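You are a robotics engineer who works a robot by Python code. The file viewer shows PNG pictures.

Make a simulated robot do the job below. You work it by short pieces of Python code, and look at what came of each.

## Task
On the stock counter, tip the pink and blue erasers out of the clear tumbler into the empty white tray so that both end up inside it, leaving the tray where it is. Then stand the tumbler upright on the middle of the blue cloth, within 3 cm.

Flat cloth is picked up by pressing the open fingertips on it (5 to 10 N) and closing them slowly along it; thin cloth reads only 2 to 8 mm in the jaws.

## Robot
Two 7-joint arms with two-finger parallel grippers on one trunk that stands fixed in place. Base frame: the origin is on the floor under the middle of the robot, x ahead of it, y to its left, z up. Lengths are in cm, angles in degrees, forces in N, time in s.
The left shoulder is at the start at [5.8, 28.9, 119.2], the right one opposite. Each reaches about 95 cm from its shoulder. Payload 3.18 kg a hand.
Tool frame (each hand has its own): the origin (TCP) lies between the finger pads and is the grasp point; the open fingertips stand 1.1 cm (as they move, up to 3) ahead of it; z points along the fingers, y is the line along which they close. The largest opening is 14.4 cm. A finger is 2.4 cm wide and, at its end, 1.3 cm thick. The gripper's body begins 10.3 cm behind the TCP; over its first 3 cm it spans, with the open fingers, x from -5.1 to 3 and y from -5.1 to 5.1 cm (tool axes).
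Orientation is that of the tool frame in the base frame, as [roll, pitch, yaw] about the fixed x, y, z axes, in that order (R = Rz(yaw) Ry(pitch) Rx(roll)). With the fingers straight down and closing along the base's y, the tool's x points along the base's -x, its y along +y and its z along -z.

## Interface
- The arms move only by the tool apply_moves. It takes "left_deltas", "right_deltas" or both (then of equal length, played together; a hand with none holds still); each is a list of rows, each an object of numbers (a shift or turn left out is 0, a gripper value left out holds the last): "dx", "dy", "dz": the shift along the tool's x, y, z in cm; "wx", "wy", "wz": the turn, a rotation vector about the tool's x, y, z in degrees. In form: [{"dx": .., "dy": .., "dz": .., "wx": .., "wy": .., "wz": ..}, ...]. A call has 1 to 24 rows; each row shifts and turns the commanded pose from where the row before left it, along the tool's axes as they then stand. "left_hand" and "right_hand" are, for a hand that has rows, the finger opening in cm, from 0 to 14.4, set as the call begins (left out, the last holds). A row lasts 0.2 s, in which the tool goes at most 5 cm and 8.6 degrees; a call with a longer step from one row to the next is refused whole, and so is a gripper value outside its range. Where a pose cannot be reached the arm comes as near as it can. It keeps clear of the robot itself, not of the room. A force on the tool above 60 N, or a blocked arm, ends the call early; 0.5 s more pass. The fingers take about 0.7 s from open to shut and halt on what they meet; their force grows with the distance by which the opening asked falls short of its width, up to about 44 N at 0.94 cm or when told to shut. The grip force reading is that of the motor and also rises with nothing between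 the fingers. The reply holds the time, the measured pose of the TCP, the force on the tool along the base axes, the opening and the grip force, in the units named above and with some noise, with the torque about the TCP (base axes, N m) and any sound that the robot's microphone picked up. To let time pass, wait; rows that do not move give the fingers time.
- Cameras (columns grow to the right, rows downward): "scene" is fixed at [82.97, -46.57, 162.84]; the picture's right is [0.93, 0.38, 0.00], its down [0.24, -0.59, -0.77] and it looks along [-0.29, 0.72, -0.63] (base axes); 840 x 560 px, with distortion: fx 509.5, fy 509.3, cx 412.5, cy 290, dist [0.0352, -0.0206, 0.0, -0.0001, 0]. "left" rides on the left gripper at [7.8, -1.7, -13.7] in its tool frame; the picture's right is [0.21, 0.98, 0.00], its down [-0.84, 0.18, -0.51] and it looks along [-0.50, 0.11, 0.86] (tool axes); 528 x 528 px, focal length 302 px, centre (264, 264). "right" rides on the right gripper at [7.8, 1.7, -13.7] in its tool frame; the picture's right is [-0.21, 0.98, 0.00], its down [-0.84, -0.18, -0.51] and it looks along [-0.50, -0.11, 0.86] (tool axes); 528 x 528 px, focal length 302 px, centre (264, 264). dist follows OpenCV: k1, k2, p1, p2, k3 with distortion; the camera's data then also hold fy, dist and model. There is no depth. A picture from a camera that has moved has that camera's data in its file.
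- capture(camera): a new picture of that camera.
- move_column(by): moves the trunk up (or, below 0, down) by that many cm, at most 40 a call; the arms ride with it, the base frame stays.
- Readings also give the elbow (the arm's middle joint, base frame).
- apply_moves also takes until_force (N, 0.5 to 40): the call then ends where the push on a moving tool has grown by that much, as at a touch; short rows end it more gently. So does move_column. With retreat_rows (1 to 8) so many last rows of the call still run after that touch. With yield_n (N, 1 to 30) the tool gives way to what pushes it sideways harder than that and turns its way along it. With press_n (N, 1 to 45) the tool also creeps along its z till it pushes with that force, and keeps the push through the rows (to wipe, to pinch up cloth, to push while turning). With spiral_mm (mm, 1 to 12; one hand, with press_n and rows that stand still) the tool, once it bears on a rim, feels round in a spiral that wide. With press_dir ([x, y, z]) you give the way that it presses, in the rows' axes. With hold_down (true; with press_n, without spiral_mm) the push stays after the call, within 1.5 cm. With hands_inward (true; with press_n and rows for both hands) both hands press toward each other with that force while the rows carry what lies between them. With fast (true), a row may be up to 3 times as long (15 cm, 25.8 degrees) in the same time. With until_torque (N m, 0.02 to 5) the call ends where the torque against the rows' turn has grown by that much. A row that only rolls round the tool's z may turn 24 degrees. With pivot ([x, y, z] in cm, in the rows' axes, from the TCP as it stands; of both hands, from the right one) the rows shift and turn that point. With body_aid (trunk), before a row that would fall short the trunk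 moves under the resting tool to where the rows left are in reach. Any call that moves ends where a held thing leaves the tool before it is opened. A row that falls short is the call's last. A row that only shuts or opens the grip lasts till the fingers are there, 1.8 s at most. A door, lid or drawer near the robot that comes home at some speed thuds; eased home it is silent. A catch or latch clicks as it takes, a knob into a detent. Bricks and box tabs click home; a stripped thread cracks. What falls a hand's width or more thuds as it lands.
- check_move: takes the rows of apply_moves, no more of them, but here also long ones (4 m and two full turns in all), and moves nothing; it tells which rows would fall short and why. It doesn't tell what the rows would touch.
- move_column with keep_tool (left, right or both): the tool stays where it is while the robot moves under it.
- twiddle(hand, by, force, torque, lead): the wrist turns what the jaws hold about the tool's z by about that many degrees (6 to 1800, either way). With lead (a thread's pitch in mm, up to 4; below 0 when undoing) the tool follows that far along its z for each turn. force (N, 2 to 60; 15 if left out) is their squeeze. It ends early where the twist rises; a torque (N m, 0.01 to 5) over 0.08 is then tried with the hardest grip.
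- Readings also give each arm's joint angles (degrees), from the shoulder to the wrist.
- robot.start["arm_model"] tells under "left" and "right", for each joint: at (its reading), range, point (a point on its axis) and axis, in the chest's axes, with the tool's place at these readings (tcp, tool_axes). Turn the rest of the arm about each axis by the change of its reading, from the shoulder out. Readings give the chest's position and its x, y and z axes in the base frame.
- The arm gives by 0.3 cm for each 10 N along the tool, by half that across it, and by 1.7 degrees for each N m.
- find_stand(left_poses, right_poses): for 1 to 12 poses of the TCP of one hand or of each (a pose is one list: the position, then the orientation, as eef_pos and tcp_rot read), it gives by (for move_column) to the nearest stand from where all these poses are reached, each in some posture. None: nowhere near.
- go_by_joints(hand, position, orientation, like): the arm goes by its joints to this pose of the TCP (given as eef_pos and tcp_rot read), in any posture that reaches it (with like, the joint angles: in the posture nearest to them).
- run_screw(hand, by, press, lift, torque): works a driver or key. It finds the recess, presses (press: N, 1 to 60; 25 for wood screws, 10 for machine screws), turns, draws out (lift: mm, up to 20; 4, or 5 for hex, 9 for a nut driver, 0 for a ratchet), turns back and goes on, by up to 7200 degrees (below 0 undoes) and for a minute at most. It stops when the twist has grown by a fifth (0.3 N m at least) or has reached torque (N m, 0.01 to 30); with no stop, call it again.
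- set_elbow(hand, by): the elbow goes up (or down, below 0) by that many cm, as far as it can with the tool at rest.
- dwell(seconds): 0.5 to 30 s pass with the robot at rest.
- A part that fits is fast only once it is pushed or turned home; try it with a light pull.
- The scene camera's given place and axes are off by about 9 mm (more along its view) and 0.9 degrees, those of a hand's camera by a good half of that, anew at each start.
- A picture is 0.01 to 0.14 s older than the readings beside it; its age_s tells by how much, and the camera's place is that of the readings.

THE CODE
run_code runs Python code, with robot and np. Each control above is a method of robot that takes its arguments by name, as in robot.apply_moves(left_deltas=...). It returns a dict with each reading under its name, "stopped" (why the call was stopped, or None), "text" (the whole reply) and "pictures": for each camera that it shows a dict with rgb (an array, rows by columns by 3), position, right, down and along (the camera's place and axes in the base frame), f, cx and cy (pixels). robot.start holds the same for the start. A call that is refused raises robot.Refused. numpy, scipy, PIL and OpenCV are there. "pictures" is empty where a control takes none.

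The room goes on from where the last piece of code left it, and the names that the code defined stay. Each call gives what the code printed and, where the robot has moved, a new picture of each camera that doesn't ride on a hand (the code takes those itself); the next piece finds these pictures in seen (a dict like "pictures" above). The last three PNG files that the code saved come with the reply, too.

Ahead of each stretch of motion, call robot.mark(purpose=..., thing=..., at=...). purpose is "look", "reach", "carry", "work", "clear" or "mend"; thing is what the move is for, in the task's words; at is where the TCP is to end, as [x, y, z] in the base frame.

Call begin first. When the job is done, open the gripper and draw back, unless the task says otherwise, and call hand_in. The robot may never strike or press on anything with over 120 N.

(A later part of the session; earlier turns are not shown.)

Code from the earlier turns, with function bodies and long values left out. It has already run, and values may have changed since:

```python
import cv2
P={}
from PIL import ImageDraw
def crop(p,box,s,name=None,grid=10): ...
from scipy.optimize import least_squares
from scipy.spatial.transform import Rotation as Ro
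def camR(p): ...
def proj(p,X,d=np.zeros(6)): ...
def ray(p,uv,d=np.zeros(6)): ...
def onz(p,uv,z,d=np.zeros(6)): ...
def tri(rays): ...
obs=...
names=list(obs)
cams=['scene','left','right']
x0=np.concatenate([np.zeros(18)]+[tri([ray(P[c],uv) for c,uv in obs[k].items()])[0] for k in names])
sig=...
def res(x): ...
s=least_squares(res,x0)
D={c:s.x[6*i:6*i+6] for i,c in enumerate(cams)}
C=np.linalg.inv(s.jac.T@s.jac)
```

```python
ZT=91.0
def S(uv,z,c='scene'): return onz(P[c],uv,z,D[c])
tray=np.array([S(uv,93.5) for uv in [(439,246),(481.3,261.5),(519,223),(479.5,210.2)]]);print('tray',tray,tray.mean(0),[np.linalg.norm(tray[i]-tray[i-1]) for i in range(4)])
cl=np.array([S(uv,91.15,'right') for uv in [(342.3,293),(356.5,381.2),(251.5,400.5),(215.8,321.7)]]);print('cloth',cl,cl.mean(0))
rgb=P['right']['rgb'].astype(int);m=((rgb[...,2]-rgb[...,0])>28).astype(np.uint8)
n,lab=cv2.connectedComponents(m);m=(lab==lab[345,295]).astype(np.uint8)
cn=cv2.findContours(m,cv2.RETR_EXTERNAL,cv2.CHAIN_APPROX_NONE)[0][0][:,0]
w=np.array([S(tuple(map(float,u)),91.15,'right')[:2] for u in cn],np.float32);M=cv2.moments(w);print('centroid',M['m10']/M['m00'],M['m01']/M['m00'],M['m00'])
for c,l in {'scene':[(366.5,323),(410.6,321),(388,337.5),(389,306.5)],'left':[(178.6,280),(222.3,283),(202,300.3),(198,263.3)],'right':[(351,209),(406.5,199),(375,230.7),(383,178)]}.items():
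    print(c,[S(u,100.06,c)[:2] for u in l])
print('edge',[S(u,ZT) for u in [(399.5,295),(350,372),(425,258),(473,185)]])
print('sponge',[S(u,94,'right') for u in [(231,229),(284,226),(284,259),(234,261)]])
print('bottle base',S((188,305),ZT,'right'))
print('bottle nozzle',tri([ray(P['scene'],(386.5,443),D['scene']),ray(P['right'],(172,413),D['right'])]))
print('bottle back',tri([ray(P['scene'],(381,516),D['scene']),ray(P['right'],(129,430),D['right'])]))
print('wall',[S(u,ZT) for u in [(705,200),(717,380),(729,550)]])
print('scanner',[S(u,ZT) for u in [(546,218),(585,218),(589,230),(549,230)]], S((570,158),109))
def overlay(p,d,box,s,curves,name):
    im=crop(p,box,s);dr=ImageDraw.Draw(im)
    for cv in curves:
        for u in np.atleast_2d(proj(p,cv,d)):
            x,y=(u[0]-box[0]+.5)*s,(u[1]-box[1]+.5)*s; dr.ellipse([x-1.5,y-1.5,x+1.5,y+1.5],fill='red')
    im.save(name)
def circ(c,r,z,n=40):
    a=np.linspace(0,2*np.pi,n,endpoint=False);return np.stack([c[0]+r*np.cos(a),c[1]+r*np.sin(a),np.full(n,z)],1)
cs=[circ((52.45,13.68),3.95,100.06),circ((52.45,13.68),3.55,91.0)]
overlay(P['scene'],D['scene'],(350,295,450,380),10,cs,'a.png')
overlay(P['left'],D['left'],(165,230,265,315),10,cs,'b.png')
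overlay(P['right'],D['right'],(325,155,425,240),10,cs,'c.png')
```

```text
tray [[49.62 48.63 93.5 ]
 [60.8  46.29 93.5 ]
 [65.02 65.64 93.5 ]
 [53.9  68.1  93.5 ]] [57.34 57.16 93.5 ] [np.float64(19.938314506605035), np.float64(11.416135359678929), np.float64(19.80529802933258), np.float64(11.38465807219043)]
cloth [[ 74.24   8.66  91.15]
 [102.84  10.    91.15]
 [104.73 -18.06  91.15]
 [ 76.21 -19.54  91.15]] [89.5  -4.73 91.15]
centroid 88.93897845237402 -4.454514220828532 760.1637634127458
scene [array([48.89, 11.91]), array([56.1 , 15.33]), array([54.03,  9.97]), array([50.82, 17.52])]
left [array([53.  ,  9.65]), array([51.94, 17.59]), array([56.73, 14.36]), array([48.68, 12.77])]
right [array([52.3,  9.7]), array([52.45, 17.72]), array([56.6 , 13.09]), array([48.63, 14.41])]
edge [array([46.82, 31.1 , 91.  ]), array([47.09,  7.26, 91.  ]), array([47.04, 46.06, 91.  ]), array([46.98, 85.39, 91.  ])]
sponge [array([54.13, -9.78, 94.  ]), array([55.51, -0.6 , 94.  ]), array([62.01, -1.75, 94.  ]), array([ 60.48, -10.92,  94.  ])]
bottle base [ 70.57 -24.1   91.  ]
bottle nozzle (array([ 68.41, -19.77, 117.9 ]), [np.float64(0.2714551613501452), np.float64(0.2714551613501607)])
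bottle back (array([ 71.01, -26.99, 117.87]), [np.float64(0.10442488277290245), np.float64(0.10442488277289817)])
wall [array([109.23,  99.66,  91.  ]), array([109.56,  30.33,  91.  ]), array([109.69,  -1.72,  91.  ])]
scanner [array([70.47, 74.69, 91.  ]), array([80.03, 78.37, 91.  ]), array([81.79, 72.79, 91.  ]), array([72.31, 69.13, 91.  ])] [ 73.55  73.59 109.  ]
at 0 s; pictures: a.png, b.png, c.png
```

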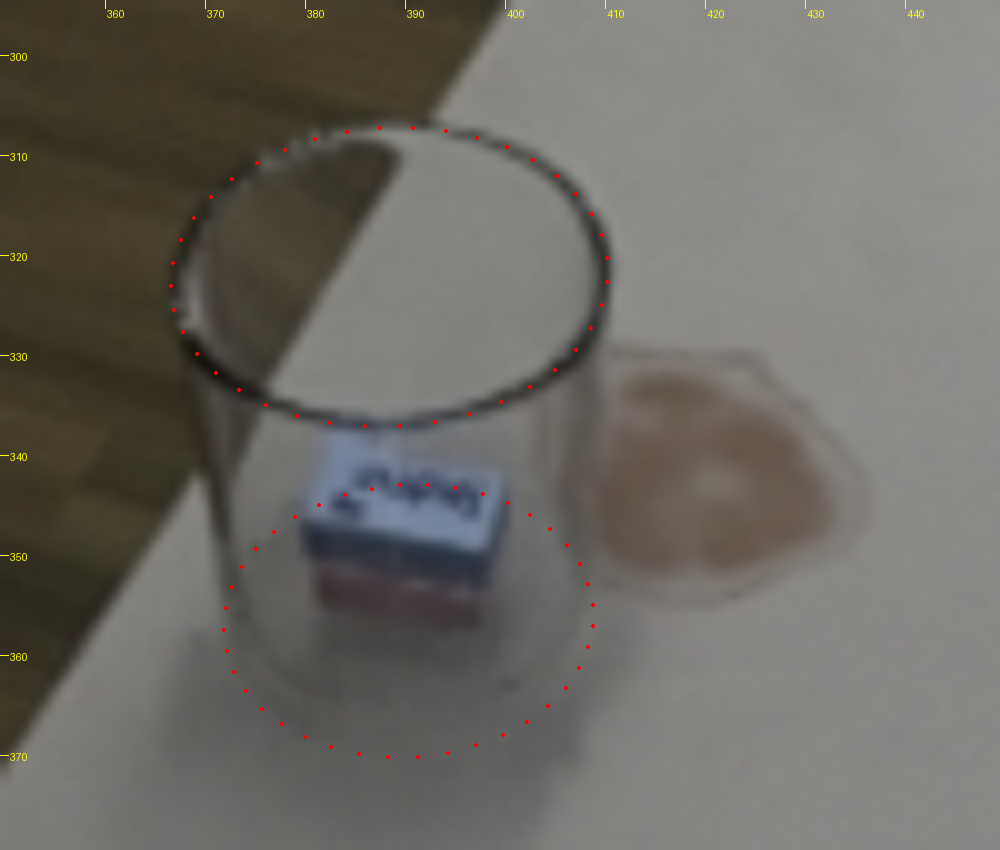

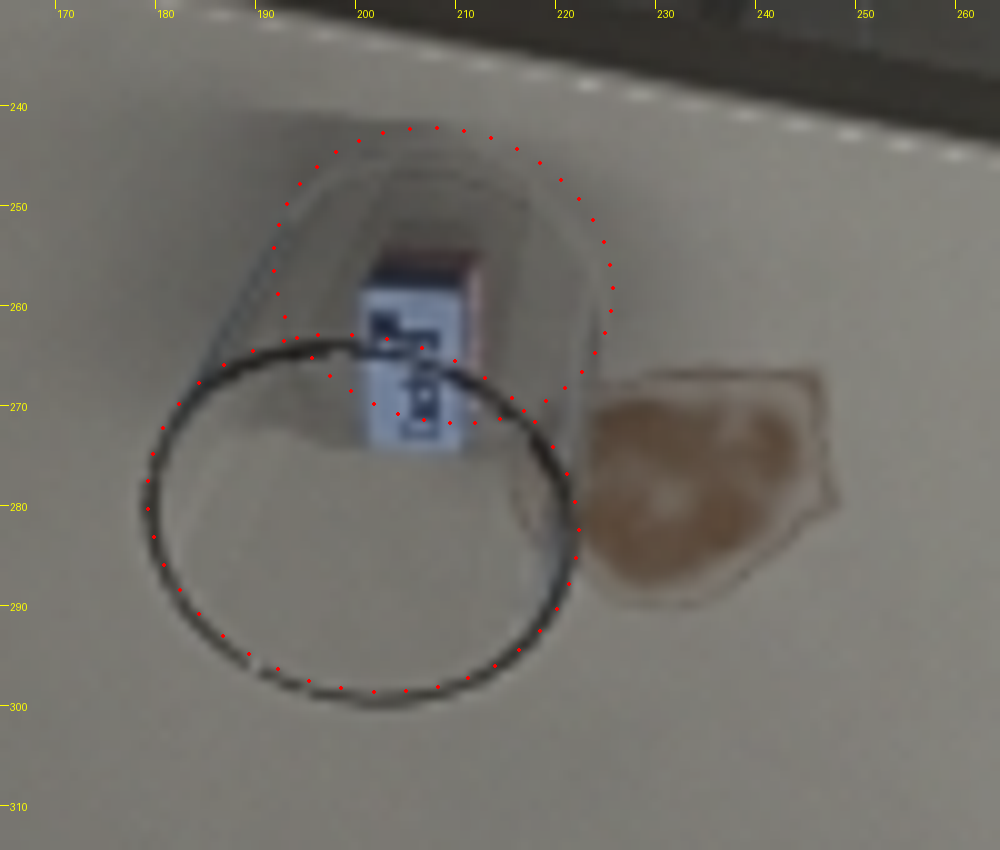

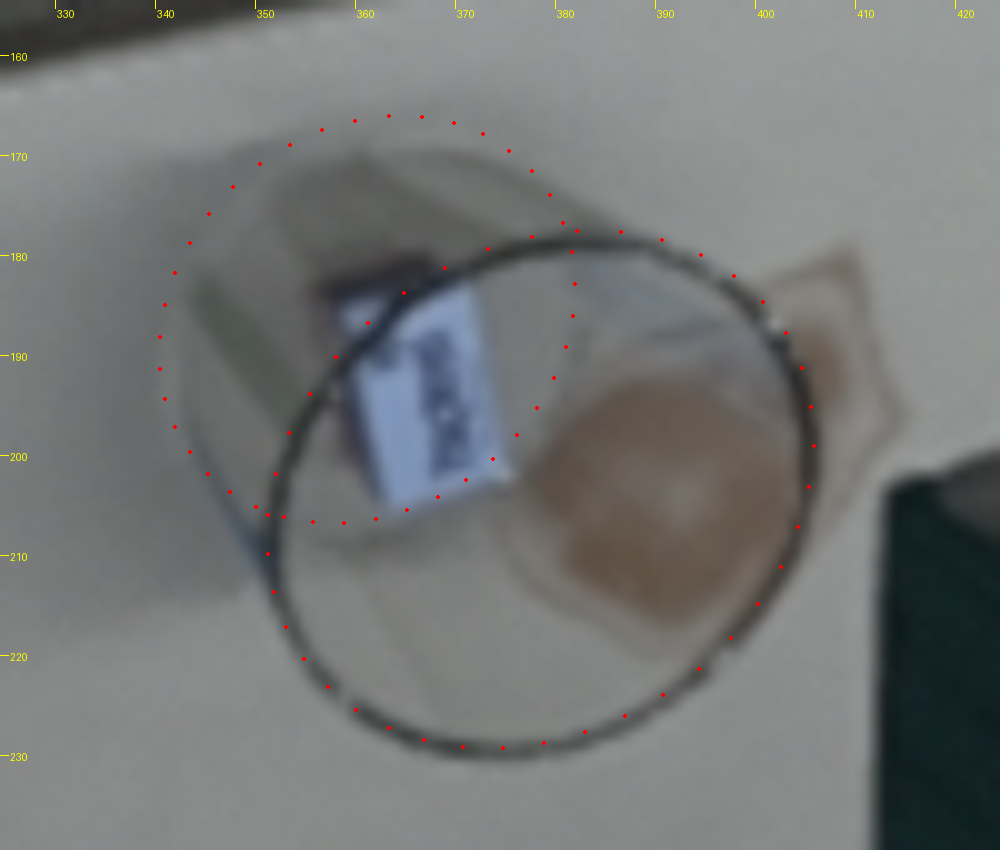

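```python
def Rhand(yaw,pitch,up=True):
    y,p=np.radians([yaw,pitch])
    z=np.array([np.cos(y)*np.cos(p),np.sin(y)*np.cos(p),-np.sin(p)])
    yy=np.array([np.sin(y),-np.cos(y),0])*(1 if up else -1)
    return np.stack([np.cross(yy,z),yy,z],1)
def rpy(R): return Ro.from_matrix(R).as_euler('xyz',degrees=True)
def Rm(e): return Ro.from_euler('xyz',e,degrees=True).as_matrix()
def pose(p,R): return [float(v) for v in list(p)+list(rpy(R))]
TUM=np.array([52.5,13.7]);CL=np.array([89.2,-4.6]);TR=tray.mean(0)[:2]
for pit in (12,20,30):
    print(pit,robot.find_stand(left_poses=[pose([*CL,96.3],Rhand(-22,pit))])['text'])
    print(pit,robot.find_stand(left_poses=[pose([*TUM,96],Rhand(-18,pit)),pose([56,50,101],Rhand(20,pit)),pose([*CL,96.3],Rhand(-22,pit))])['text'])
am=robot.start['arm_model']['left']
def fk(q,cp,ca):
    pts=np.array(am['point']+[am['tcp']],float);ax=np.array(am['axis'],float);T=np.array(am['tool_axes']).T
    for i in range(7):
        R=Ro.from_rotvec(ax[i]/np.linalg.norm(ax[i])*np.radians(q[i]-am['at'][i])).as_matrix()
        pts[i+1:]=(pts[i+1:]-pts[i])@R.T+pts[i];ax[i+1:]=ax[i+1:]@R.T;T=R@T
    A=np.array(ca).T
    return pts@A.T+cp,A@T
cp0=np.array(robot.start['chest position']);ca0=robot.start['chest axes']
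print(fk(am['at'],cp0,ca0))
print(fk([90,0,0,2,0,0,0],cp0,ca0))
```

```text
12 by: -10.0
12 by: None
20 by: -10.0
20 by: None
30 by: -10.0
30 by: None
(array([[  5.66,  21.54, 119.12],
       [  5.66,  28.84, 119.12],
       [ 11.25,  35.89, 125.31],
       [ 24.95,  50.06, 141.75],
       [ 26.94,  41.29, 148.41],
       [ 27.49,  20.36, 157.55],
       [ 27.49,  20.35, 152.06],
       [ 27.47,  20.31, 132.46]]), array([[-1., -0., -0.],
       [-0.,  1., -0.],
       [ 0., -0., -1.]]))
(array([[  5.66,  21.54, 119.12],
       [  5.66,  28.84, 119.12],
       [ 16.57,  28.83, 118.72],
       [ 42.15,  28.83, 120.92],
       [ 52.89,  28.83, 117.78],
       [ 75.73,  28.83, 117.75],
       [ 81.23,  28.83, 117.74],
       [100.83,  28.82, 117.71]]), array([[-0.,  0.,  1.],
       [-0.,  1., -0.],
       [-1., -0., -0.]]))
at 0 s; pictures: scene
```

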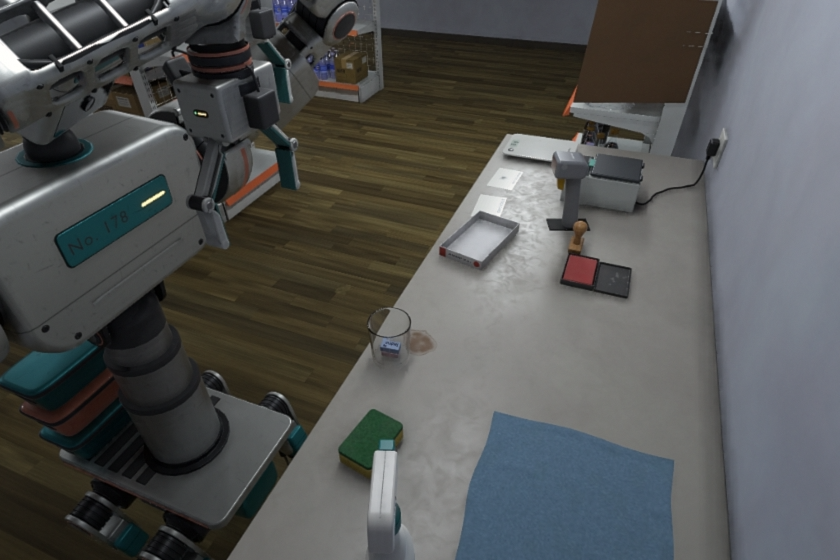

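```python
for pit in (15,25):
    pc=pose([*CL,96.3],Rhand(-22,pit))
    for yaw in (-15,-30,-45,-60,-75,-90):
        a=pose([*TUM,96],Rhand(yaw,pit))
        print('tum',pit,yaw,robot.find_stand(left_poses=[a])['text'],robot.find_stand(left_poses=[a,pc])['text'])
    for yaw in (30,15,0,-15,-30,-45,-60):
        a=pose([56,52,101],Rhand(yaw,pit))
        print('tray',pit,yaw,robot.find_stand(left_poses=[a])['text'],robot.find_stand(left_poses=[a,pc])['text'])
```

```text
tum 15 -15 by: 0.0 by: None
tum 15 -30 by: 0.0 by: None
tum 15 -45 by: 0.0 by: None
tum 15 -60 by: 0.0 by: -10.0
tum 15 -75 by: 0.0 by: -10.0
tum 15 -90 by: 0.0 by: -10.0
tray 15 30 by: 0.0 by: None
tray 15 15 by: 0.0 by: -10.0
tray 15 0 by: 0.0 by: -10.0
tray 15 -15 by: 0.0 by: -10.0
tray 15 -30 by: 0.0 by: -10.0
tray 15 -45 by: 0.0 by: -10.0
tray 15 -60 by: -10.0 by: -10.0
tum 25 -15 by: 0.0 by: None
tum 25 -30 by: 0.0 by: None
tum 25 -45 by: 0.0 by: None
tum 25 -60 by: 0.0 by: -10.0
tum 25 -75 by: 0.0 by: -10.0
tum 25 -90 by: 0.0 by: -10.0
tray 25 30 by: 0.0 by: -10.0
tray 25 15 by: 0.0 by: -10.0
tray 25 0 by: 0.0 by: -10.0
tray 25 -15 by: 0.0 by: -10.0
tray 25 -30 by: 0.0 by: -10.0
tray 25 -45 by: 0.0 by: -10.0
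tray 25 -60 by: -10.0 by: -10.0
at 0 s; pictures: scene
```

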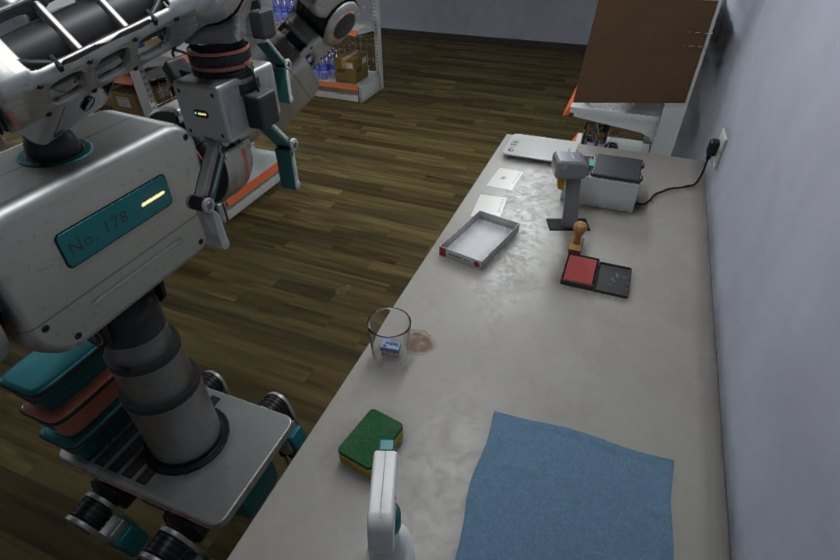

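```python
def rot(ax,deg): ax=np.array(ax,float);return Ro.from_rotvec(ax/np.linalg.norm(ax)*np.radians(deg)).as_matrix()
def rows_from(p,R,poses):
    rows=[]
    for p2,R2 in poses:
        d=R.T@(np.array(p2)-p);w=np.degrees(Ro.from_matrix(R.T@R2).as_rotvec())
        rows.append(dict(zip(['dx','dy','dz','wx','wy','wz'],[round(float(v),4) for v in [*d,*w]])))
        p,R=np.array(p2),R2
    return rows
def maxstep(rows):
    a=np.array([list(r.values()) for r in rows]);return np.linalg.norm(a[:,:3],axis=1).max(),np.linalg.norm(a[:,3:],axis=1).max()
p0=np.array(robot.start['left_eef_pos']);R0=Rm(robot.start['left_tcp_rot'])
rng=np.array(am['range'])
def ik(q,p,R,cp=cp0,ca=ca0):
    def f(x):
        pts,T=fk(x,cp,ca)
        return np.concatenate([(pts[-1]-p)*5,np.degrees(Ro.from_matrix(T@R.T).as_rotvec())*3,(x-q)*.05,.3*((x-rng.mean(1))/(rng[:,1]-rng[:,0])*2)**3])
    s=least_squares(f,np.clip(q,rng[:,0]+.1,rng[:,1]-.1),bounds=(rng[:,0],rng[:,1]));return s.x,np.abs(s.fun[:6]).max()
LA=(tray[2]-tray[1]+tray[3]-tray[0]);LA/=np.linalg.norm(LA);print(LA,np.degrees(np.arctan2(LA[1],LA[0])))
GH=5.0;HT=9.05;RR=4.0;PIT=18
def pourpose(lip,d,yaw,t,pit=PIT):
    Rt=rot(np.cross([0,0,1],d),t)
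    return np.array(lip)-Rt@(RR*d+np.array([0,0,HT-GH])),Rt@Rhand(yaw,pit)
YG=-55
pg=np.array([*TUM,ZT+GH]);Rg=Rhand(YG,PIT);ppre=pg-11*Rg[:,2]
app=[(p0+(ppre-p0)*s,Rhand(-180+(YG+180)*s,90+(PIT-90)*s)) for s in np.linspace(0,1,6)[1:]]+[(pg,Rg),(pg+[0,0,7],Rg)]
for sgn,yaw in ((1,15),(-1,-40)):
    d=sgn*LA;L=np.array([*TR,0])-3*d
    seq=app+[pourpose(L+[0,0,z],d,yaw,t) for t,z in ((0,106),(30,104),(60,100),(90,97),(115,95.5),(140,95))]
    q=np.array(am['at'])
    for p,R in seq:
        q,e=ik(q,p,R);pts,_=fk(q,cp0,ca0);print(np.round(q),round(e,2),'tcp',p,'wr',pts[5],'el',pts[3],'cam',p+R@[7.8,-1.7,-13.7])
    print(robot.check_move(left_deltas=rows_from(p0,R0,seq))['text'])
```

```text
[0.21 0.98 0.  ] 77.65299459056057
[ 125.   44.  -75.  112.  -91.  141. -125.] 0.04 tcp [ 31.38  20.54 125.88] wr [ 37.04  23.19 150.19] el [ 28.85  52.18 134.99] cam [ 28.34  17.25 141.09]
[110.  55. -74. 114. -83. 122. -99.] 0.04 tcp [ 35.16  20.97 119.26] wr [ 42.93  30.25 141.26] el [ 27.76  56.83 127.06] cam [ 36.31  19.7  135.02]
[ 96.  69. -74. 120. -73.  94. -79.] 0.05 tcp [ 38.94  21.41 112.64] wr [ 43.39  38.01 130.94] el [ 21.5   61.7  121.05] cam [ 41.54  24.53 127.97]
[ 84.  83. -80. 128. -64.  55. -65.] 0.06 tcp [ 42.72  21.84 106.02] wr [ 39.04  42.71 119.47] el [ 13.35  64.55 118.51] cam [ 43.11  29.41 119.95]
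[ 69.  87. -91. 136. -55.   5. -57.] 0.07 tcp [46.5  22.27 99.4 ] wr [ 32.81  41.83 107.16] el [ 10.4   65.01 117.07] cam [ 41.8   31.94 111.05]
[  90.   64. -116.  127.  -32.  -13.  -66.] 0.18 tcp [52.5 13.7 96. ] wr [ 38.81  33.28 103.71] el [ 23.87  60.44 117.01] cam [ 47.8   23.37 107.65]
[ 111.   64. -128.  132.  -20.  -13.  -68.] 0.08 tcp [ 52.5  13.7 103. ] wr [ 38.81  33.25 110.73] el [ 23.39  60.52 123.26] cam [ 47.8   23.37 114.65]
[ 111.   91. -128.  135.   18.  -68.  -67.] 0.11 tcp [ 55.84  50.33 101.95] wr [ 32.79  44.16 109.68] el [  7.78  65.29 117.83] cam [ 45.14  49.22 113.6 ]
[ 115.   97. -120.  132.   46.  -52.  -73.] 0.05 tcp [ 55.52  48.87 102.49] wr [ 33.61  47.89 114.68] el [  4.82  65.31 117.06] cam [ 46.17  53.9  114.27]
[ 116.  100. -119.  122.   80.  -36.  -90.] 0.13 tcp [ 55.52  48.85 101.44] wr [ 35.07  54.54 114.81] el [  3.09  65.18 116.35] cam [ 47.34  59.25 110.18]
[ 133.  102. -136.  108.  132.  -37. -118.] 0.18 tcp [ 55.83  50.28 101.  ] wr [ 36.76  62.34 112.01] el [  3.18  64.93 113.99] cam [ 48.34  63.84 104.37]
[ 142.  102. -147.   97.  164.  -47. -125.] 4.11 tcp [ 56.27  52.3  100.84] wr [ 37.03  67.63 108.41] el [  3.7   64.76 112.73] cam [48.86 66.19 98.97]
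[ 153.  116. -147.   95.  164.  -60. -101.] 22.14 tcp [ 56.79  54.68 100.67] wr [ 33.43  70.72 105.45] el [  0.79  62.2  105.04] cam [48.97 66.7  93.91]
left hand would fall short: row 12, 13 (row 12: joint 3, 5 at its end (1 is at the shoulder); short by 0.5 cm and 5.0 degrees; another posture of the arm reaches the last pose; with body_aid the robot looks for a place from which the rows are in reach)
[ 125.   44.  -75.  112.  -91.  141. -125.] 0.04 tcp [ 31.38  20.54 125.88] wr [ 37.04  23.19 150.19] el [ 28.85  52.18 134.99] cam [ 28.34  17.25 141.09]
[110.  55. -74. 114. -83. 122. -99.] 0.04 tcp [ 35.16  20.97 119.26] wr [ 42.93  30.25 141.26] el [ 27.76  56.83 127.06] cam [ 36.31  19.7  135.02]
[ 96.  69. -74. 120. -73.  94. -79.] 0.05 tcp [ 38.94  21.41 112.64] wr [ 43.39  38.01 130.94] el [ 21.5   61.7  121.05] cam [ 41.54  24.53 127.97]
[ 84.  83. -80. 128. -64.  55. -65.] 0.06 tcp [ 42.72  21.84 106.02] wr [ 39.04  42.71 119.47] el [ 13.35  64.55 118.51] cam [ 43.11  29.41 119.95]
[ 69.  87. -91. 136. -55.   5. -57.] 0.07 tcp [46.5  22.27 99.4 ] wr [ 32.81  41.83 107.16] el [ 10.4   65.01 117.07] cam [ 41.8   31.94 111.05]
[  90.   64. -116.  127.  -32.  -13.  -66.] 0.18 tcp [52.5 13.7 96. ] wr [ 38.81  33.28 103.71] el [ 23.87  60.44 117.01] cam [ 47.8   23.37 107.65]
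[ 111.   64. -128.  132.  -20.  -13.  -68.] 0.08 tcp [ 52.5  13.7 103. ] wr [ 38.81  33.25 110.73] el [ 23.39  60.52 123.26] cam [ 47.8   23.37 114.65]
[ 109.   85. -126.   66.  -20.   68. -117.] 0.25 tcp [ 58.83  64.   101.95] wr [ 40.5   79.26 109.73] el [ 11.4   64.92 118.96] cam [ 51.79  72.13 113.6 ]
[ 114.   92. -118.   79.  -49.   51. -111.] 0.07 tcp [ 59.15  65.46 102.49] wr [ 39.72  75.58 114.72] el [  7.8   65.31 118.38] cam [ 50.68  67.05 115.8 ]
[ 112.   97. -114.   95.  -84.   35.  -95.] 0.14 tcp [ 59.15  65.48 101.44] wr [ 38.25  68.89 114.89] el [  4.8   65.33 117.45] cam [ 49.27  60.6  112.84]
[ 122.  100. -127.  110. -146.   33.  -62.] 0.21 tcp [ 58.84  64.05 101.  ] wr [ 36.53  61.07 112.11] el [  3.21  65.12 115.54] cam [ 47.93  54.51 107.43]
[ 151.  116. -147.  118. -164.   42.  -89.] 10.28 tcp [ 58.4   62.03 100.84] wr [ 33.47  58.08 109.59] el [  0.27  62.19 105.21] cam [ 47.14  50.9  101.74]
[ 168.  147. -147.  122. -164.   41. -143.] 14.82 tcp [ 57.88  59.64 100.67] wr [ 30.81  55.79 104.41] el [ 0.94 50.1  89.78] cam [46.81 49.36 95.88]
every row is in reach
at 0 s; pictures: scene
```

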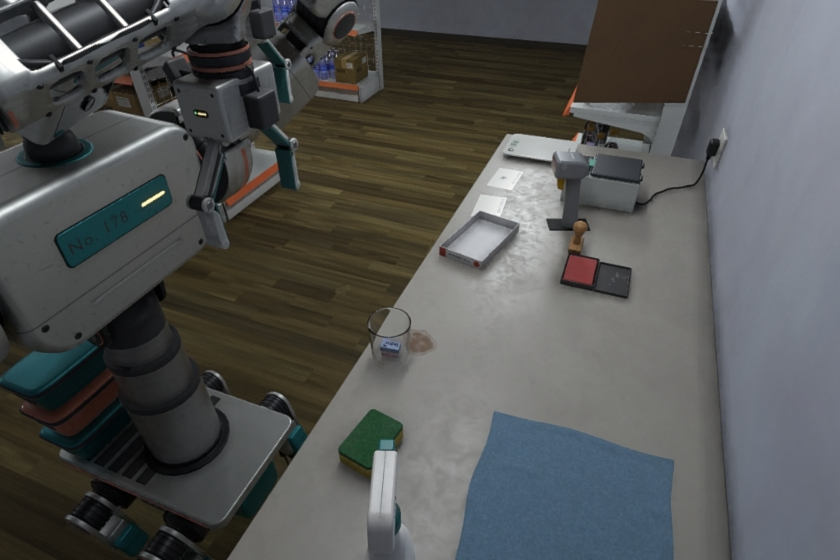

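```python
from scipy.optimize import minimize_scalar
def pour2(t,lipz,lipxy,hy=-38,hp=16):
    h=Rhand(hy,hp)[:,2]
    y=minimize_scalar(lambda y:-pourpose([0,0,0],LA,y,t)[1][:,2]@h,bounds=(-90,70),method='bounded').x
    return pourpose([*lipxy,lipz],LA,y,t),y
YG=-70
pg=np.array([*TUM,ZT+GH]);Rg=Rhand(YG,PIT);ppre=pg-11*Rg[:,2]
app=[(p0+(ppre-p0)*s,Rhand(-180+(YG+180)*s,90+(PIT-90)*s)) for s in np.linspace(0,1,5)[1:]]+[(pg,Rg),(pg+[0,0,7],Rg)]
LIP=TR-2.5*LA[:2]
pp=[pour2(t,z,LIP) for t,z in ((0,106),(30,104),(60,100),(90,97),(115,95.5),(135,95),(150,95))]
print([round(y) for _,y in pp])
seq=app+[a for a,_ in pp]
q=np.array(am['at'])
for p,R in seq:
    q,e=ik(q,p,R);pts,_=fk(q,cp0,ca0);print(np.round(q),round(e,2),'tcp',p,'wr',pts[5],'el',pts[3],'cam',p+R@[7.8,-1.7,-13.7])
print(robot.check_move(left_deltas=rows_from(p0,R0,seq))['text'])
for yc in (-25,-32,-40,-48):
    pc=(np.array([*CL,ZT+GH]),Rhand(yc,PIT))
    print(yc,robot.find_stand(left_poses=[pose(*a) for a in seq[3:]+[pc]])['text'],robot.check_move(left_deltas=rows_from(p0,R0,app+[pc]))['text'])
```

```text
[-38, -27, -10, 5, 14, 17, 18]
[ 122.   46.  -76.  111.  -91.  139. -125.] 0.04 tcp [ 32.93  20.97 124.22] wr [ 39.81  24.56 148.1 ] el [ 29.18  52.94 133.29] cam [ 30.89  17.99 139.66]
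[ 104.   58.  -76.  111.  -80.  116. -100.] 0.04 tcp [ 38.26  21.82 115.95] wr [ 46.72  33.92 136.26] el [ 26.72  58.26 124.19] cam [ 40.65  22.27 131.62]
[ 87.  73. -78. 115. -65.  80. -85.] 0.06 tcp [ 43.59  22.68 107.67] wr [ 46.24  42.81 122.43] el [ 19.3   62.73 118.49] cam [ 46.13  28.9  122.04]
[ 65.  81. -81. 119. -34.  34. -94.] 0.08 tcp [48.92 23.53 99.4 ] wr [ 40.77  45.96 107.17] el [ 13.73  64.3  115.58] cam [ 46.89  34.09 111.05]
[ 71.  65. -91. 116. -39.  19. -82.] 0.06 tcp [52.5 13.7 96. ] wr [ 44.33  36.14 103.74] el [ 22.72  60.48 112.6 ] cam [ 50.47  24.26 107.65]
[ 86.  67. -97. 120. -44.  20. -69.] 0.07 tcp [ 52.5  13.7 103. ] wr [ 44.33  36.14 110.73] el [ 22.54  61.16 116.83] cam [ 50.47  24.26 114.65]
[  91.   97. -104.  101.  -23.   37.  -98.] 0.11 tcp [ 55.95  50.81 101.95] wr [ 37.13  65.48 109.73] el [  4.53  65.35 118.4 ] cam [ 48.62  58.69 113.6 ]
[  95.   98. -113.  107.    7.   30.  -96.] 0.06 tcp [ 55.63  49.36 102.49] wr [ 34.97  63.12 106.26] el [  3.34  65.28 117.79] cam [ 48.03  60.79 110.44]
[  91.  100. -111.  112.   23.   18.  -72.] 0.06 tcp [ 55.62  49.34 101.44] wr [ 33.66  60.58 106.04] el [  2.5   65.23 118.1 ] cam [ 47.5   62.13 106.12]
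[ 71.  98. -89. 107.  -3.  24. -13.] 0.31 tcp [ 55.94  50.77 101.  ] wr [ 35.34  63.19 108.17] el [  3.78  65.32 119.87] cam [ 48.04  64.42 102.6 ]
[ 69.  94. -88.  94.  -9.  46.   6.] 0.05 tcp [ 56.38  52.79 100.84] wr [ 37.89  68.56 107.1 ] el [  6.45  65.37 118.9 ] cam [48.88 66.61 98.77]
[ 67.  88. -90.  81.  -4.  64.   9.] 0.04 tcp [ 56.79  54.69 100.69] wr [ 39.43  72.58 103.53] el [  9.56  65.12 117.31] cam [49.27 67.48 95.1 ]
[ 64.  84. -91.  72.   2.  77.   9.] 0.02 tcp [ 57.11  56.13 100.51] wr [39.93 74.4  99.76] el [ 11.83  64.69 115.7 ] cam [49.24 67.2  92.33]
every row is in reach
-25 by: -10.0 every row is in reach
-32 by: -20.0 every row is in reach
-40 by: -20.0 every row is in reach
-48 by: -20.0 left hand would fall short: row 7 (row 7: the arm is stretched; short by 0.7 cm and 0.0 degrees; the last pose is in reach with the trunk moved by -10.0 cm; with body_aid the robot looks for a place from which the rows are in reach)
at 0 s; pictures: scene
```

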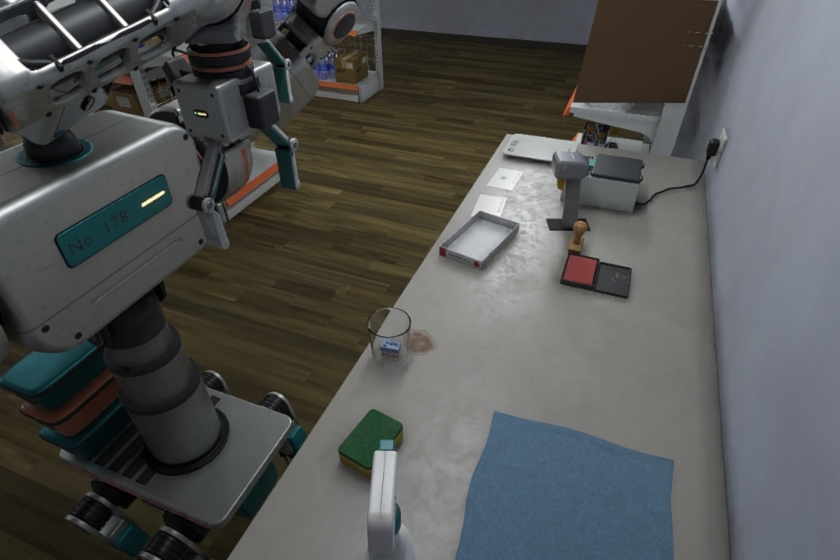

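```python
robot.mark(purpose='reach',thing='clear tumbler',at=[float(v) for v in pg])
r=robot.move_column(by=-10);print(r['text'])
p0=np.array(r['left_eef_pos']);R0=Rm(r['left_tcp_rot'])
cp=np.array(r['chest position']);ca=r['chest axes']
app=[(p0+(ppre-p0)*s,Rhand(-180+(YG+180)*s,90+(PIT-90)*s)) for s in np.linspace(0,1,5)[1:]]+[(pg,Rg),(pg+[0,0,7],Rg)]
seq=app+[a for a,_ in pp]
q=np.array(r['left_joint angles'])
for p,R in seq:
    q,e=ik(q,p,R,cp,ca);pts,_=fk(q,cp,ca);print(np.round(q),round(e,2),'tcp',p,'wr',pts[5],'el',pts[3])
print(robot.check_move(left_deltas=rows_from(p0,R0,seq))['text'])
```

```text
clock: 1.9
left_eef_pos: [27.45, 20.38, 122.59]
left_tcp_rot: [-179.9, 0.0, 180.0]
left_contact_force: [1.0, 0.1, -0.1]
left_moment: [0.01, -0.03, -0.01]
left_finger_gap: 14.4
left_grasp_force: 0.0
left_joint angles: [152.3, 40.0, -68.1, 114.0, -90.8, 150.2, -145.9]
left_elbow: [29.07, 50.05, 131.87]
right_eef_pos: [41.86, -1.42, 119.44]
right_tcp_rot: [-179.8, 0.4, 180.0]
right_contact_force: [0.4, -0.8, -0.4]
right_moment: [0.04, -0.01, -0.01]
right_finger_gap: 14.39
right_grasp_force: 0.1
right_joint angles: [151.5, 11.6, -88.2, 87.1, -89.2, 127.4, -144.0]
right_elbow: [34.94, -33.34, 135.72]
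trunk travel left (down, up): [-17.2, 19.7]
chest position: [8.16, -0.08, 109.29]
chest axes: [[0.9691, 0.0, -0.2465], [0.0, 1.0, 0.0], [0.2465, 0.0, 0.9691]]
[ 137.   47.  -72.  113.  -85.  141. -120.] 0.04 tcp [ 32.82  21.17 116.79] wr [ 39.7   24.76 140.67] el [ 32.37  53.29 124.22]
[122.  60. -73. 114. -75. 119. -95.] 0.04 tcp [ 38.19  21.96 110.99] wr [ 46.65  34.05 131.3 ] el [ 29.59  58.83 116.03]
[110.  77. -77. 120. -61.  85. -78.] 0.05 tcp [ 43.55  22.74 105.2 ] wr [ 46.2   42.88 119.95] el [ 21.24  63.53 110.54]
[ 99.  90. -88. 130. -42.  39. -75.] 0.06 tcp [48.92 23.53 99.4 ] wr [ 40.76  45.96 107.16] el [ 13.08  65.19 108.64]
[104.  73. -99. 130. -54.  19. -55.] 0.12 tcp [52.5 13.7 96. ] wr [ 44.34  36.16 103.73] el [ 23.9   62.61 108.25]
[115.  73. -98. 131. -58.  25. -43.] 0.04 tcp [ 52.5  13.7 103. ] wr [ 44.33  36.13 110.74] el [ 23.53  62.69 110.84]
[ 119.  106. -100.  109.  -51.   48.  -71.] 0.08 tcp [ 55.95  50.81 101.95] wr [ 37.13  65.48 109.71] el [  3.55  64.65 106.55]
[ 119.  110. -104.  116.  -34.   33.  -50.] 0.04 tcp [ 55.63  49.36 102.49] wr [ 34.97  63.11 106.24] el [  1.25  64.09 105.72]
[101. 111. -92. 122. -26.  19. -16.] 0.11 tcp [ 55.62  49.34 101.44] wr [ 33.66  60.6  106.02] el [  0.25  63.96 109.25]
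[ 85. 109. -77. 116. -27.  29.  16.] 0.11 tcp [ 55.94  50.77 101.  ] wr [ 35.36  63.2  108.22] el [  1.92  64.2  112.5 ]
[ 83. 104. -77. 103. -22.  48.  24.] 0.03 tcp [ 56.38  52.79 100.84] wr [ 37.9   68.56 107.11] el [  4.69  64.8  111.67]
[ 83. 100. -81.  92. -12.  62.  25.] 0.02 tcp [ 56.79  54.69 100.69] wr [ 39.43  72.59 103.52] el [  7.26  65.17 110.46]
[ 81.  97. -85.  87.  -3.  70.  24.] 0.01 tcp [ 57.11  56.13 100.51] wr [39.93 74.4  99.76] el [  8.97  65.29 109.58]
every row is in reach
at 2 s; pictures: scene
```

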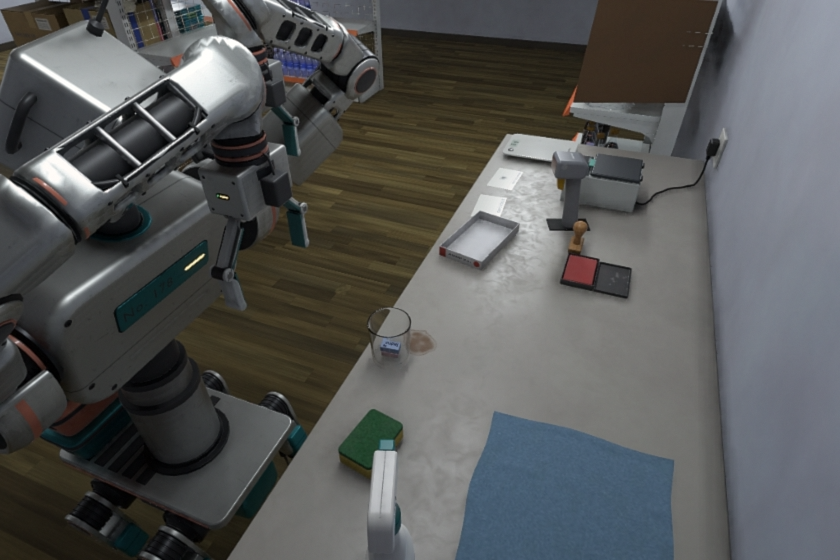

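```python
def prof(n,a=3,b=3):
    v=np.ones(n)
    for i in range(a): v[i]=min(v[i],(i+1)/(a+1))
    for i in range(b): v[-1-i]=min(v[-1-i],(i+1)/(b+1))
    return np.cumsum(v)/v.sum()
def brief(r):
    print('stopped',r['stopped'])
    for l in r['text'].split('\n'):
        if not l.startswith('right_'): print(l)
path=[(p0+(ppre-p0)*s,Rhand(-180+(YG+180)*s,90+(PIT-90)*s)) for s in prof(19)]
rows=rows_from(p0,R0,path);print(maxstep(rows))
ck=robot.check_move(left_deltas=rows)['text'];print(ck)
assert 'every row' in ck
r=robot.apply_moves(left_deltas=rows,left_hand=12.0);brief(r)
L1=robot.capture(camera='left')['pictures']['left'];R1=robot.capture(camera='right')['pictures']['right'];S1=robot.capture(camera='scene')['pictures']['scene']
crop(L1,(0,0,528,528),2,'a.png',50);crop(R1,(0,0,528,528),2,'b.png',50);crop(S1,(300,140,560,390),4,'c.png',20)
```

```text
(np.float64(1.985125673603563), np.float64(8.215333924436669))
every row is in reach
stopped None
clock: 6.3
left_eef_pos: [49.14, 23.57, 99.2]
left_tcp_rot: [-179.8, -71.9, -70.0]
left_contact_force: [0.5, 0.2, -0.3]
left_moment: [-0.01, 0.03, 0.0]
left_finger_gap: 12.01
left_grasp_force: 0.0
left_joint angles: [83.2, 90.0, -72.3, 130.1, -42.2, 38.3, -75.2]
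left_elbow: [13.09, 65.32, 108.91]
left joints allow a turn about the tool's z of: [90.0, -240.0]
trunk travel left (down, up): [-17.2, 19.7]
chest position: [8.16, -0.08, 109.32]
chest axes: [[0.9694, 0.0, -0.2456], [0.0, 1.0, 0.0], [0.2456, 0.0, 0.9694]]
at 6 s; pictures: scene, a.png, b.png, c.png
```

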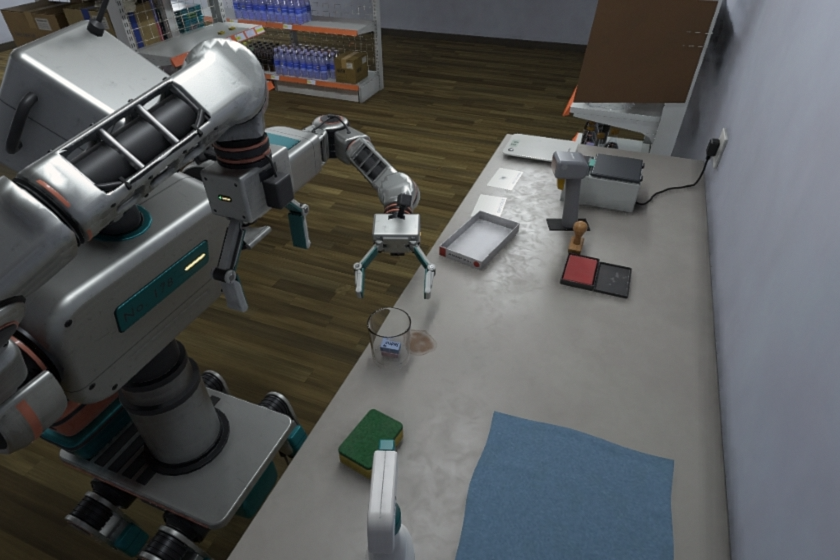

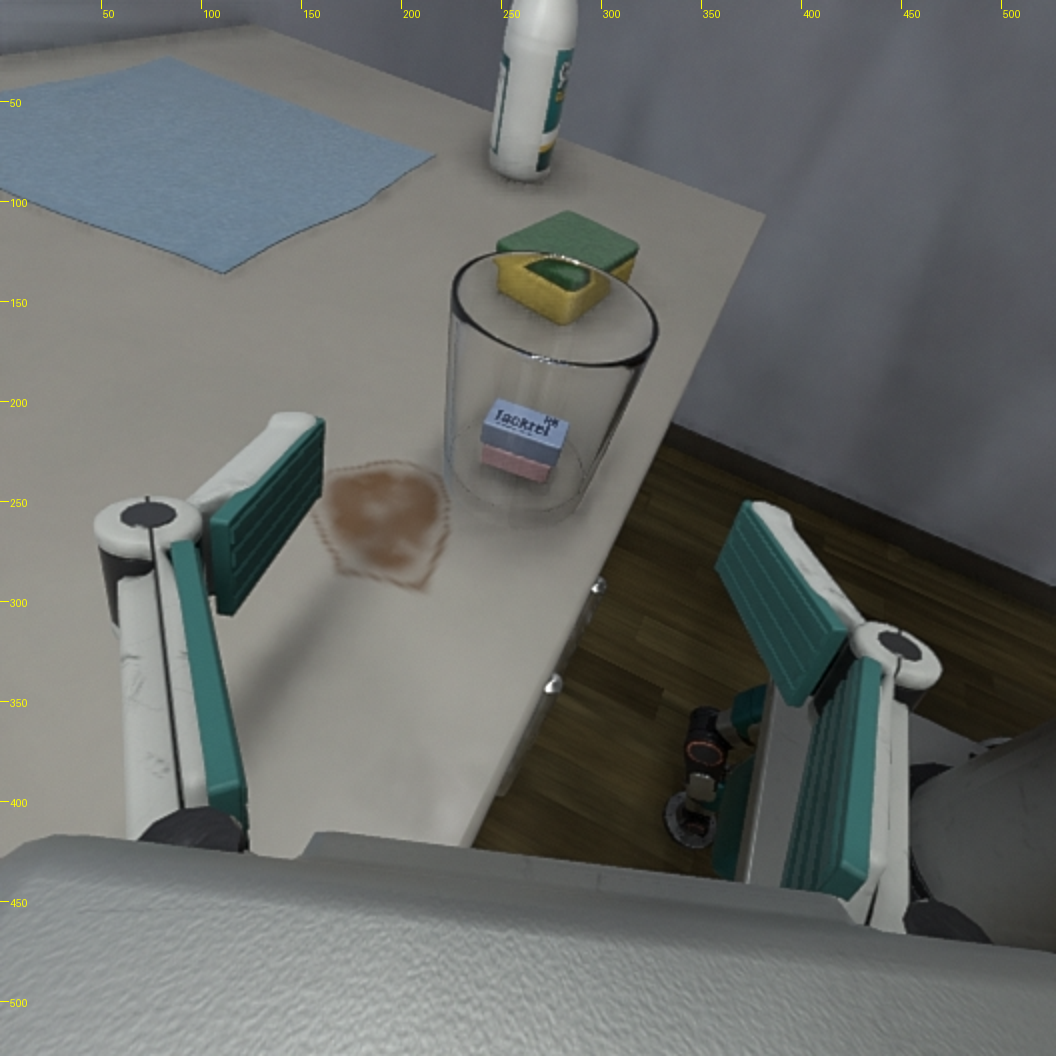

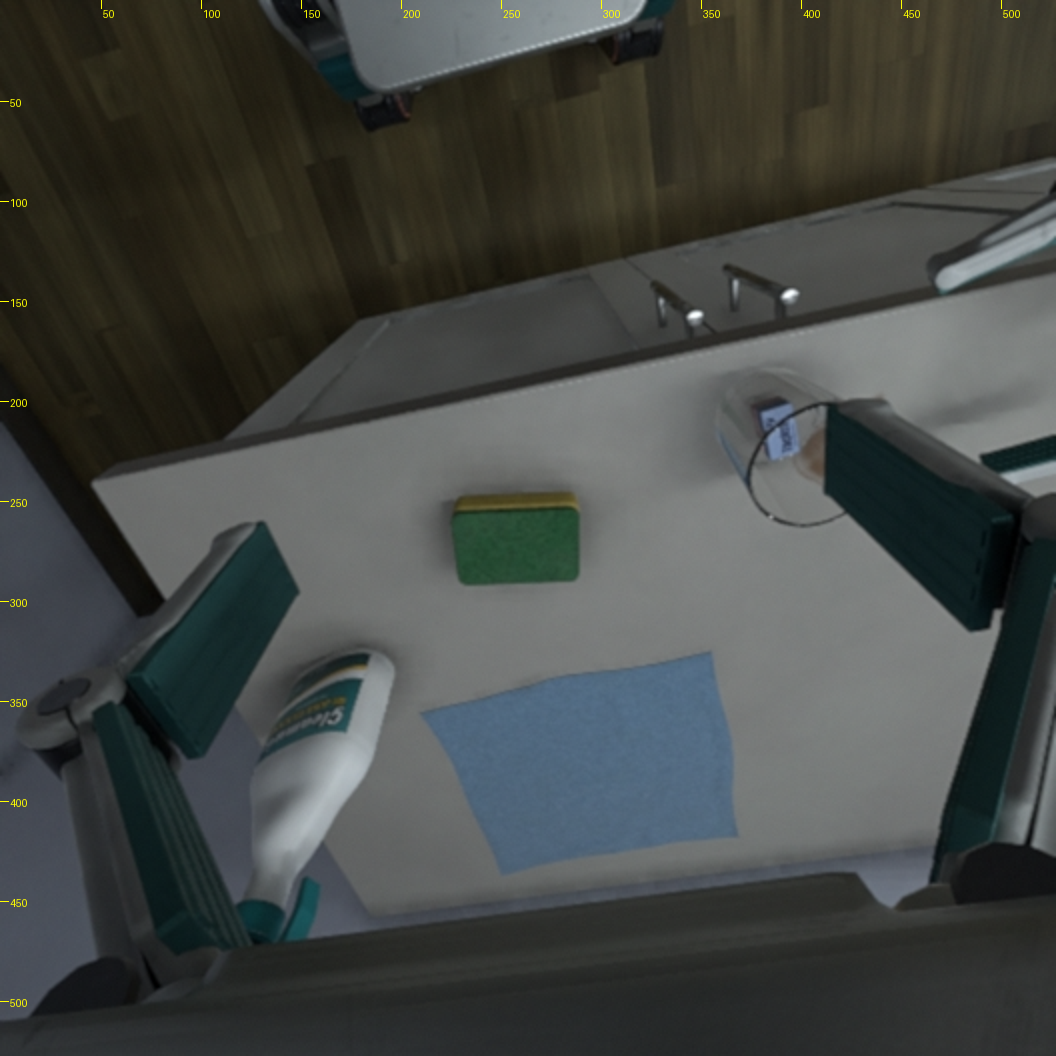

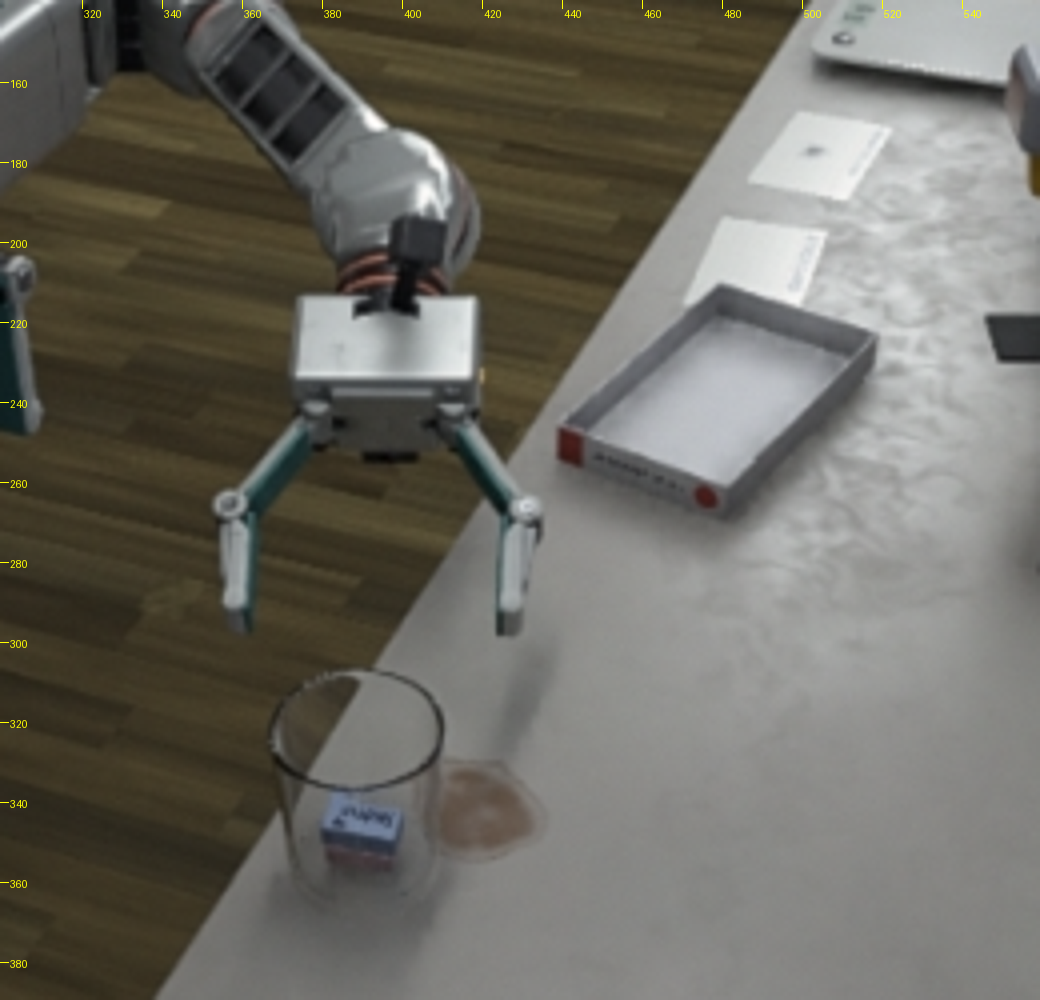

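```python
rpre=r
cs=[circ((52.5,13.7),4.0,100.06),circ((52.5,13.7),3.25,91.0)]
overlay(L1,D['left'],(145,100,345,310),5,cs,'a.png')
overlay(L1,D['left'],(0,10,240,150),5,[cl],'b.png')
overlay(R1,D['right'],(200,170,430,450),4,cs+[cl],'c.png')
```

```text
at 6 s; pictures: a.png, b.png, c.png
```

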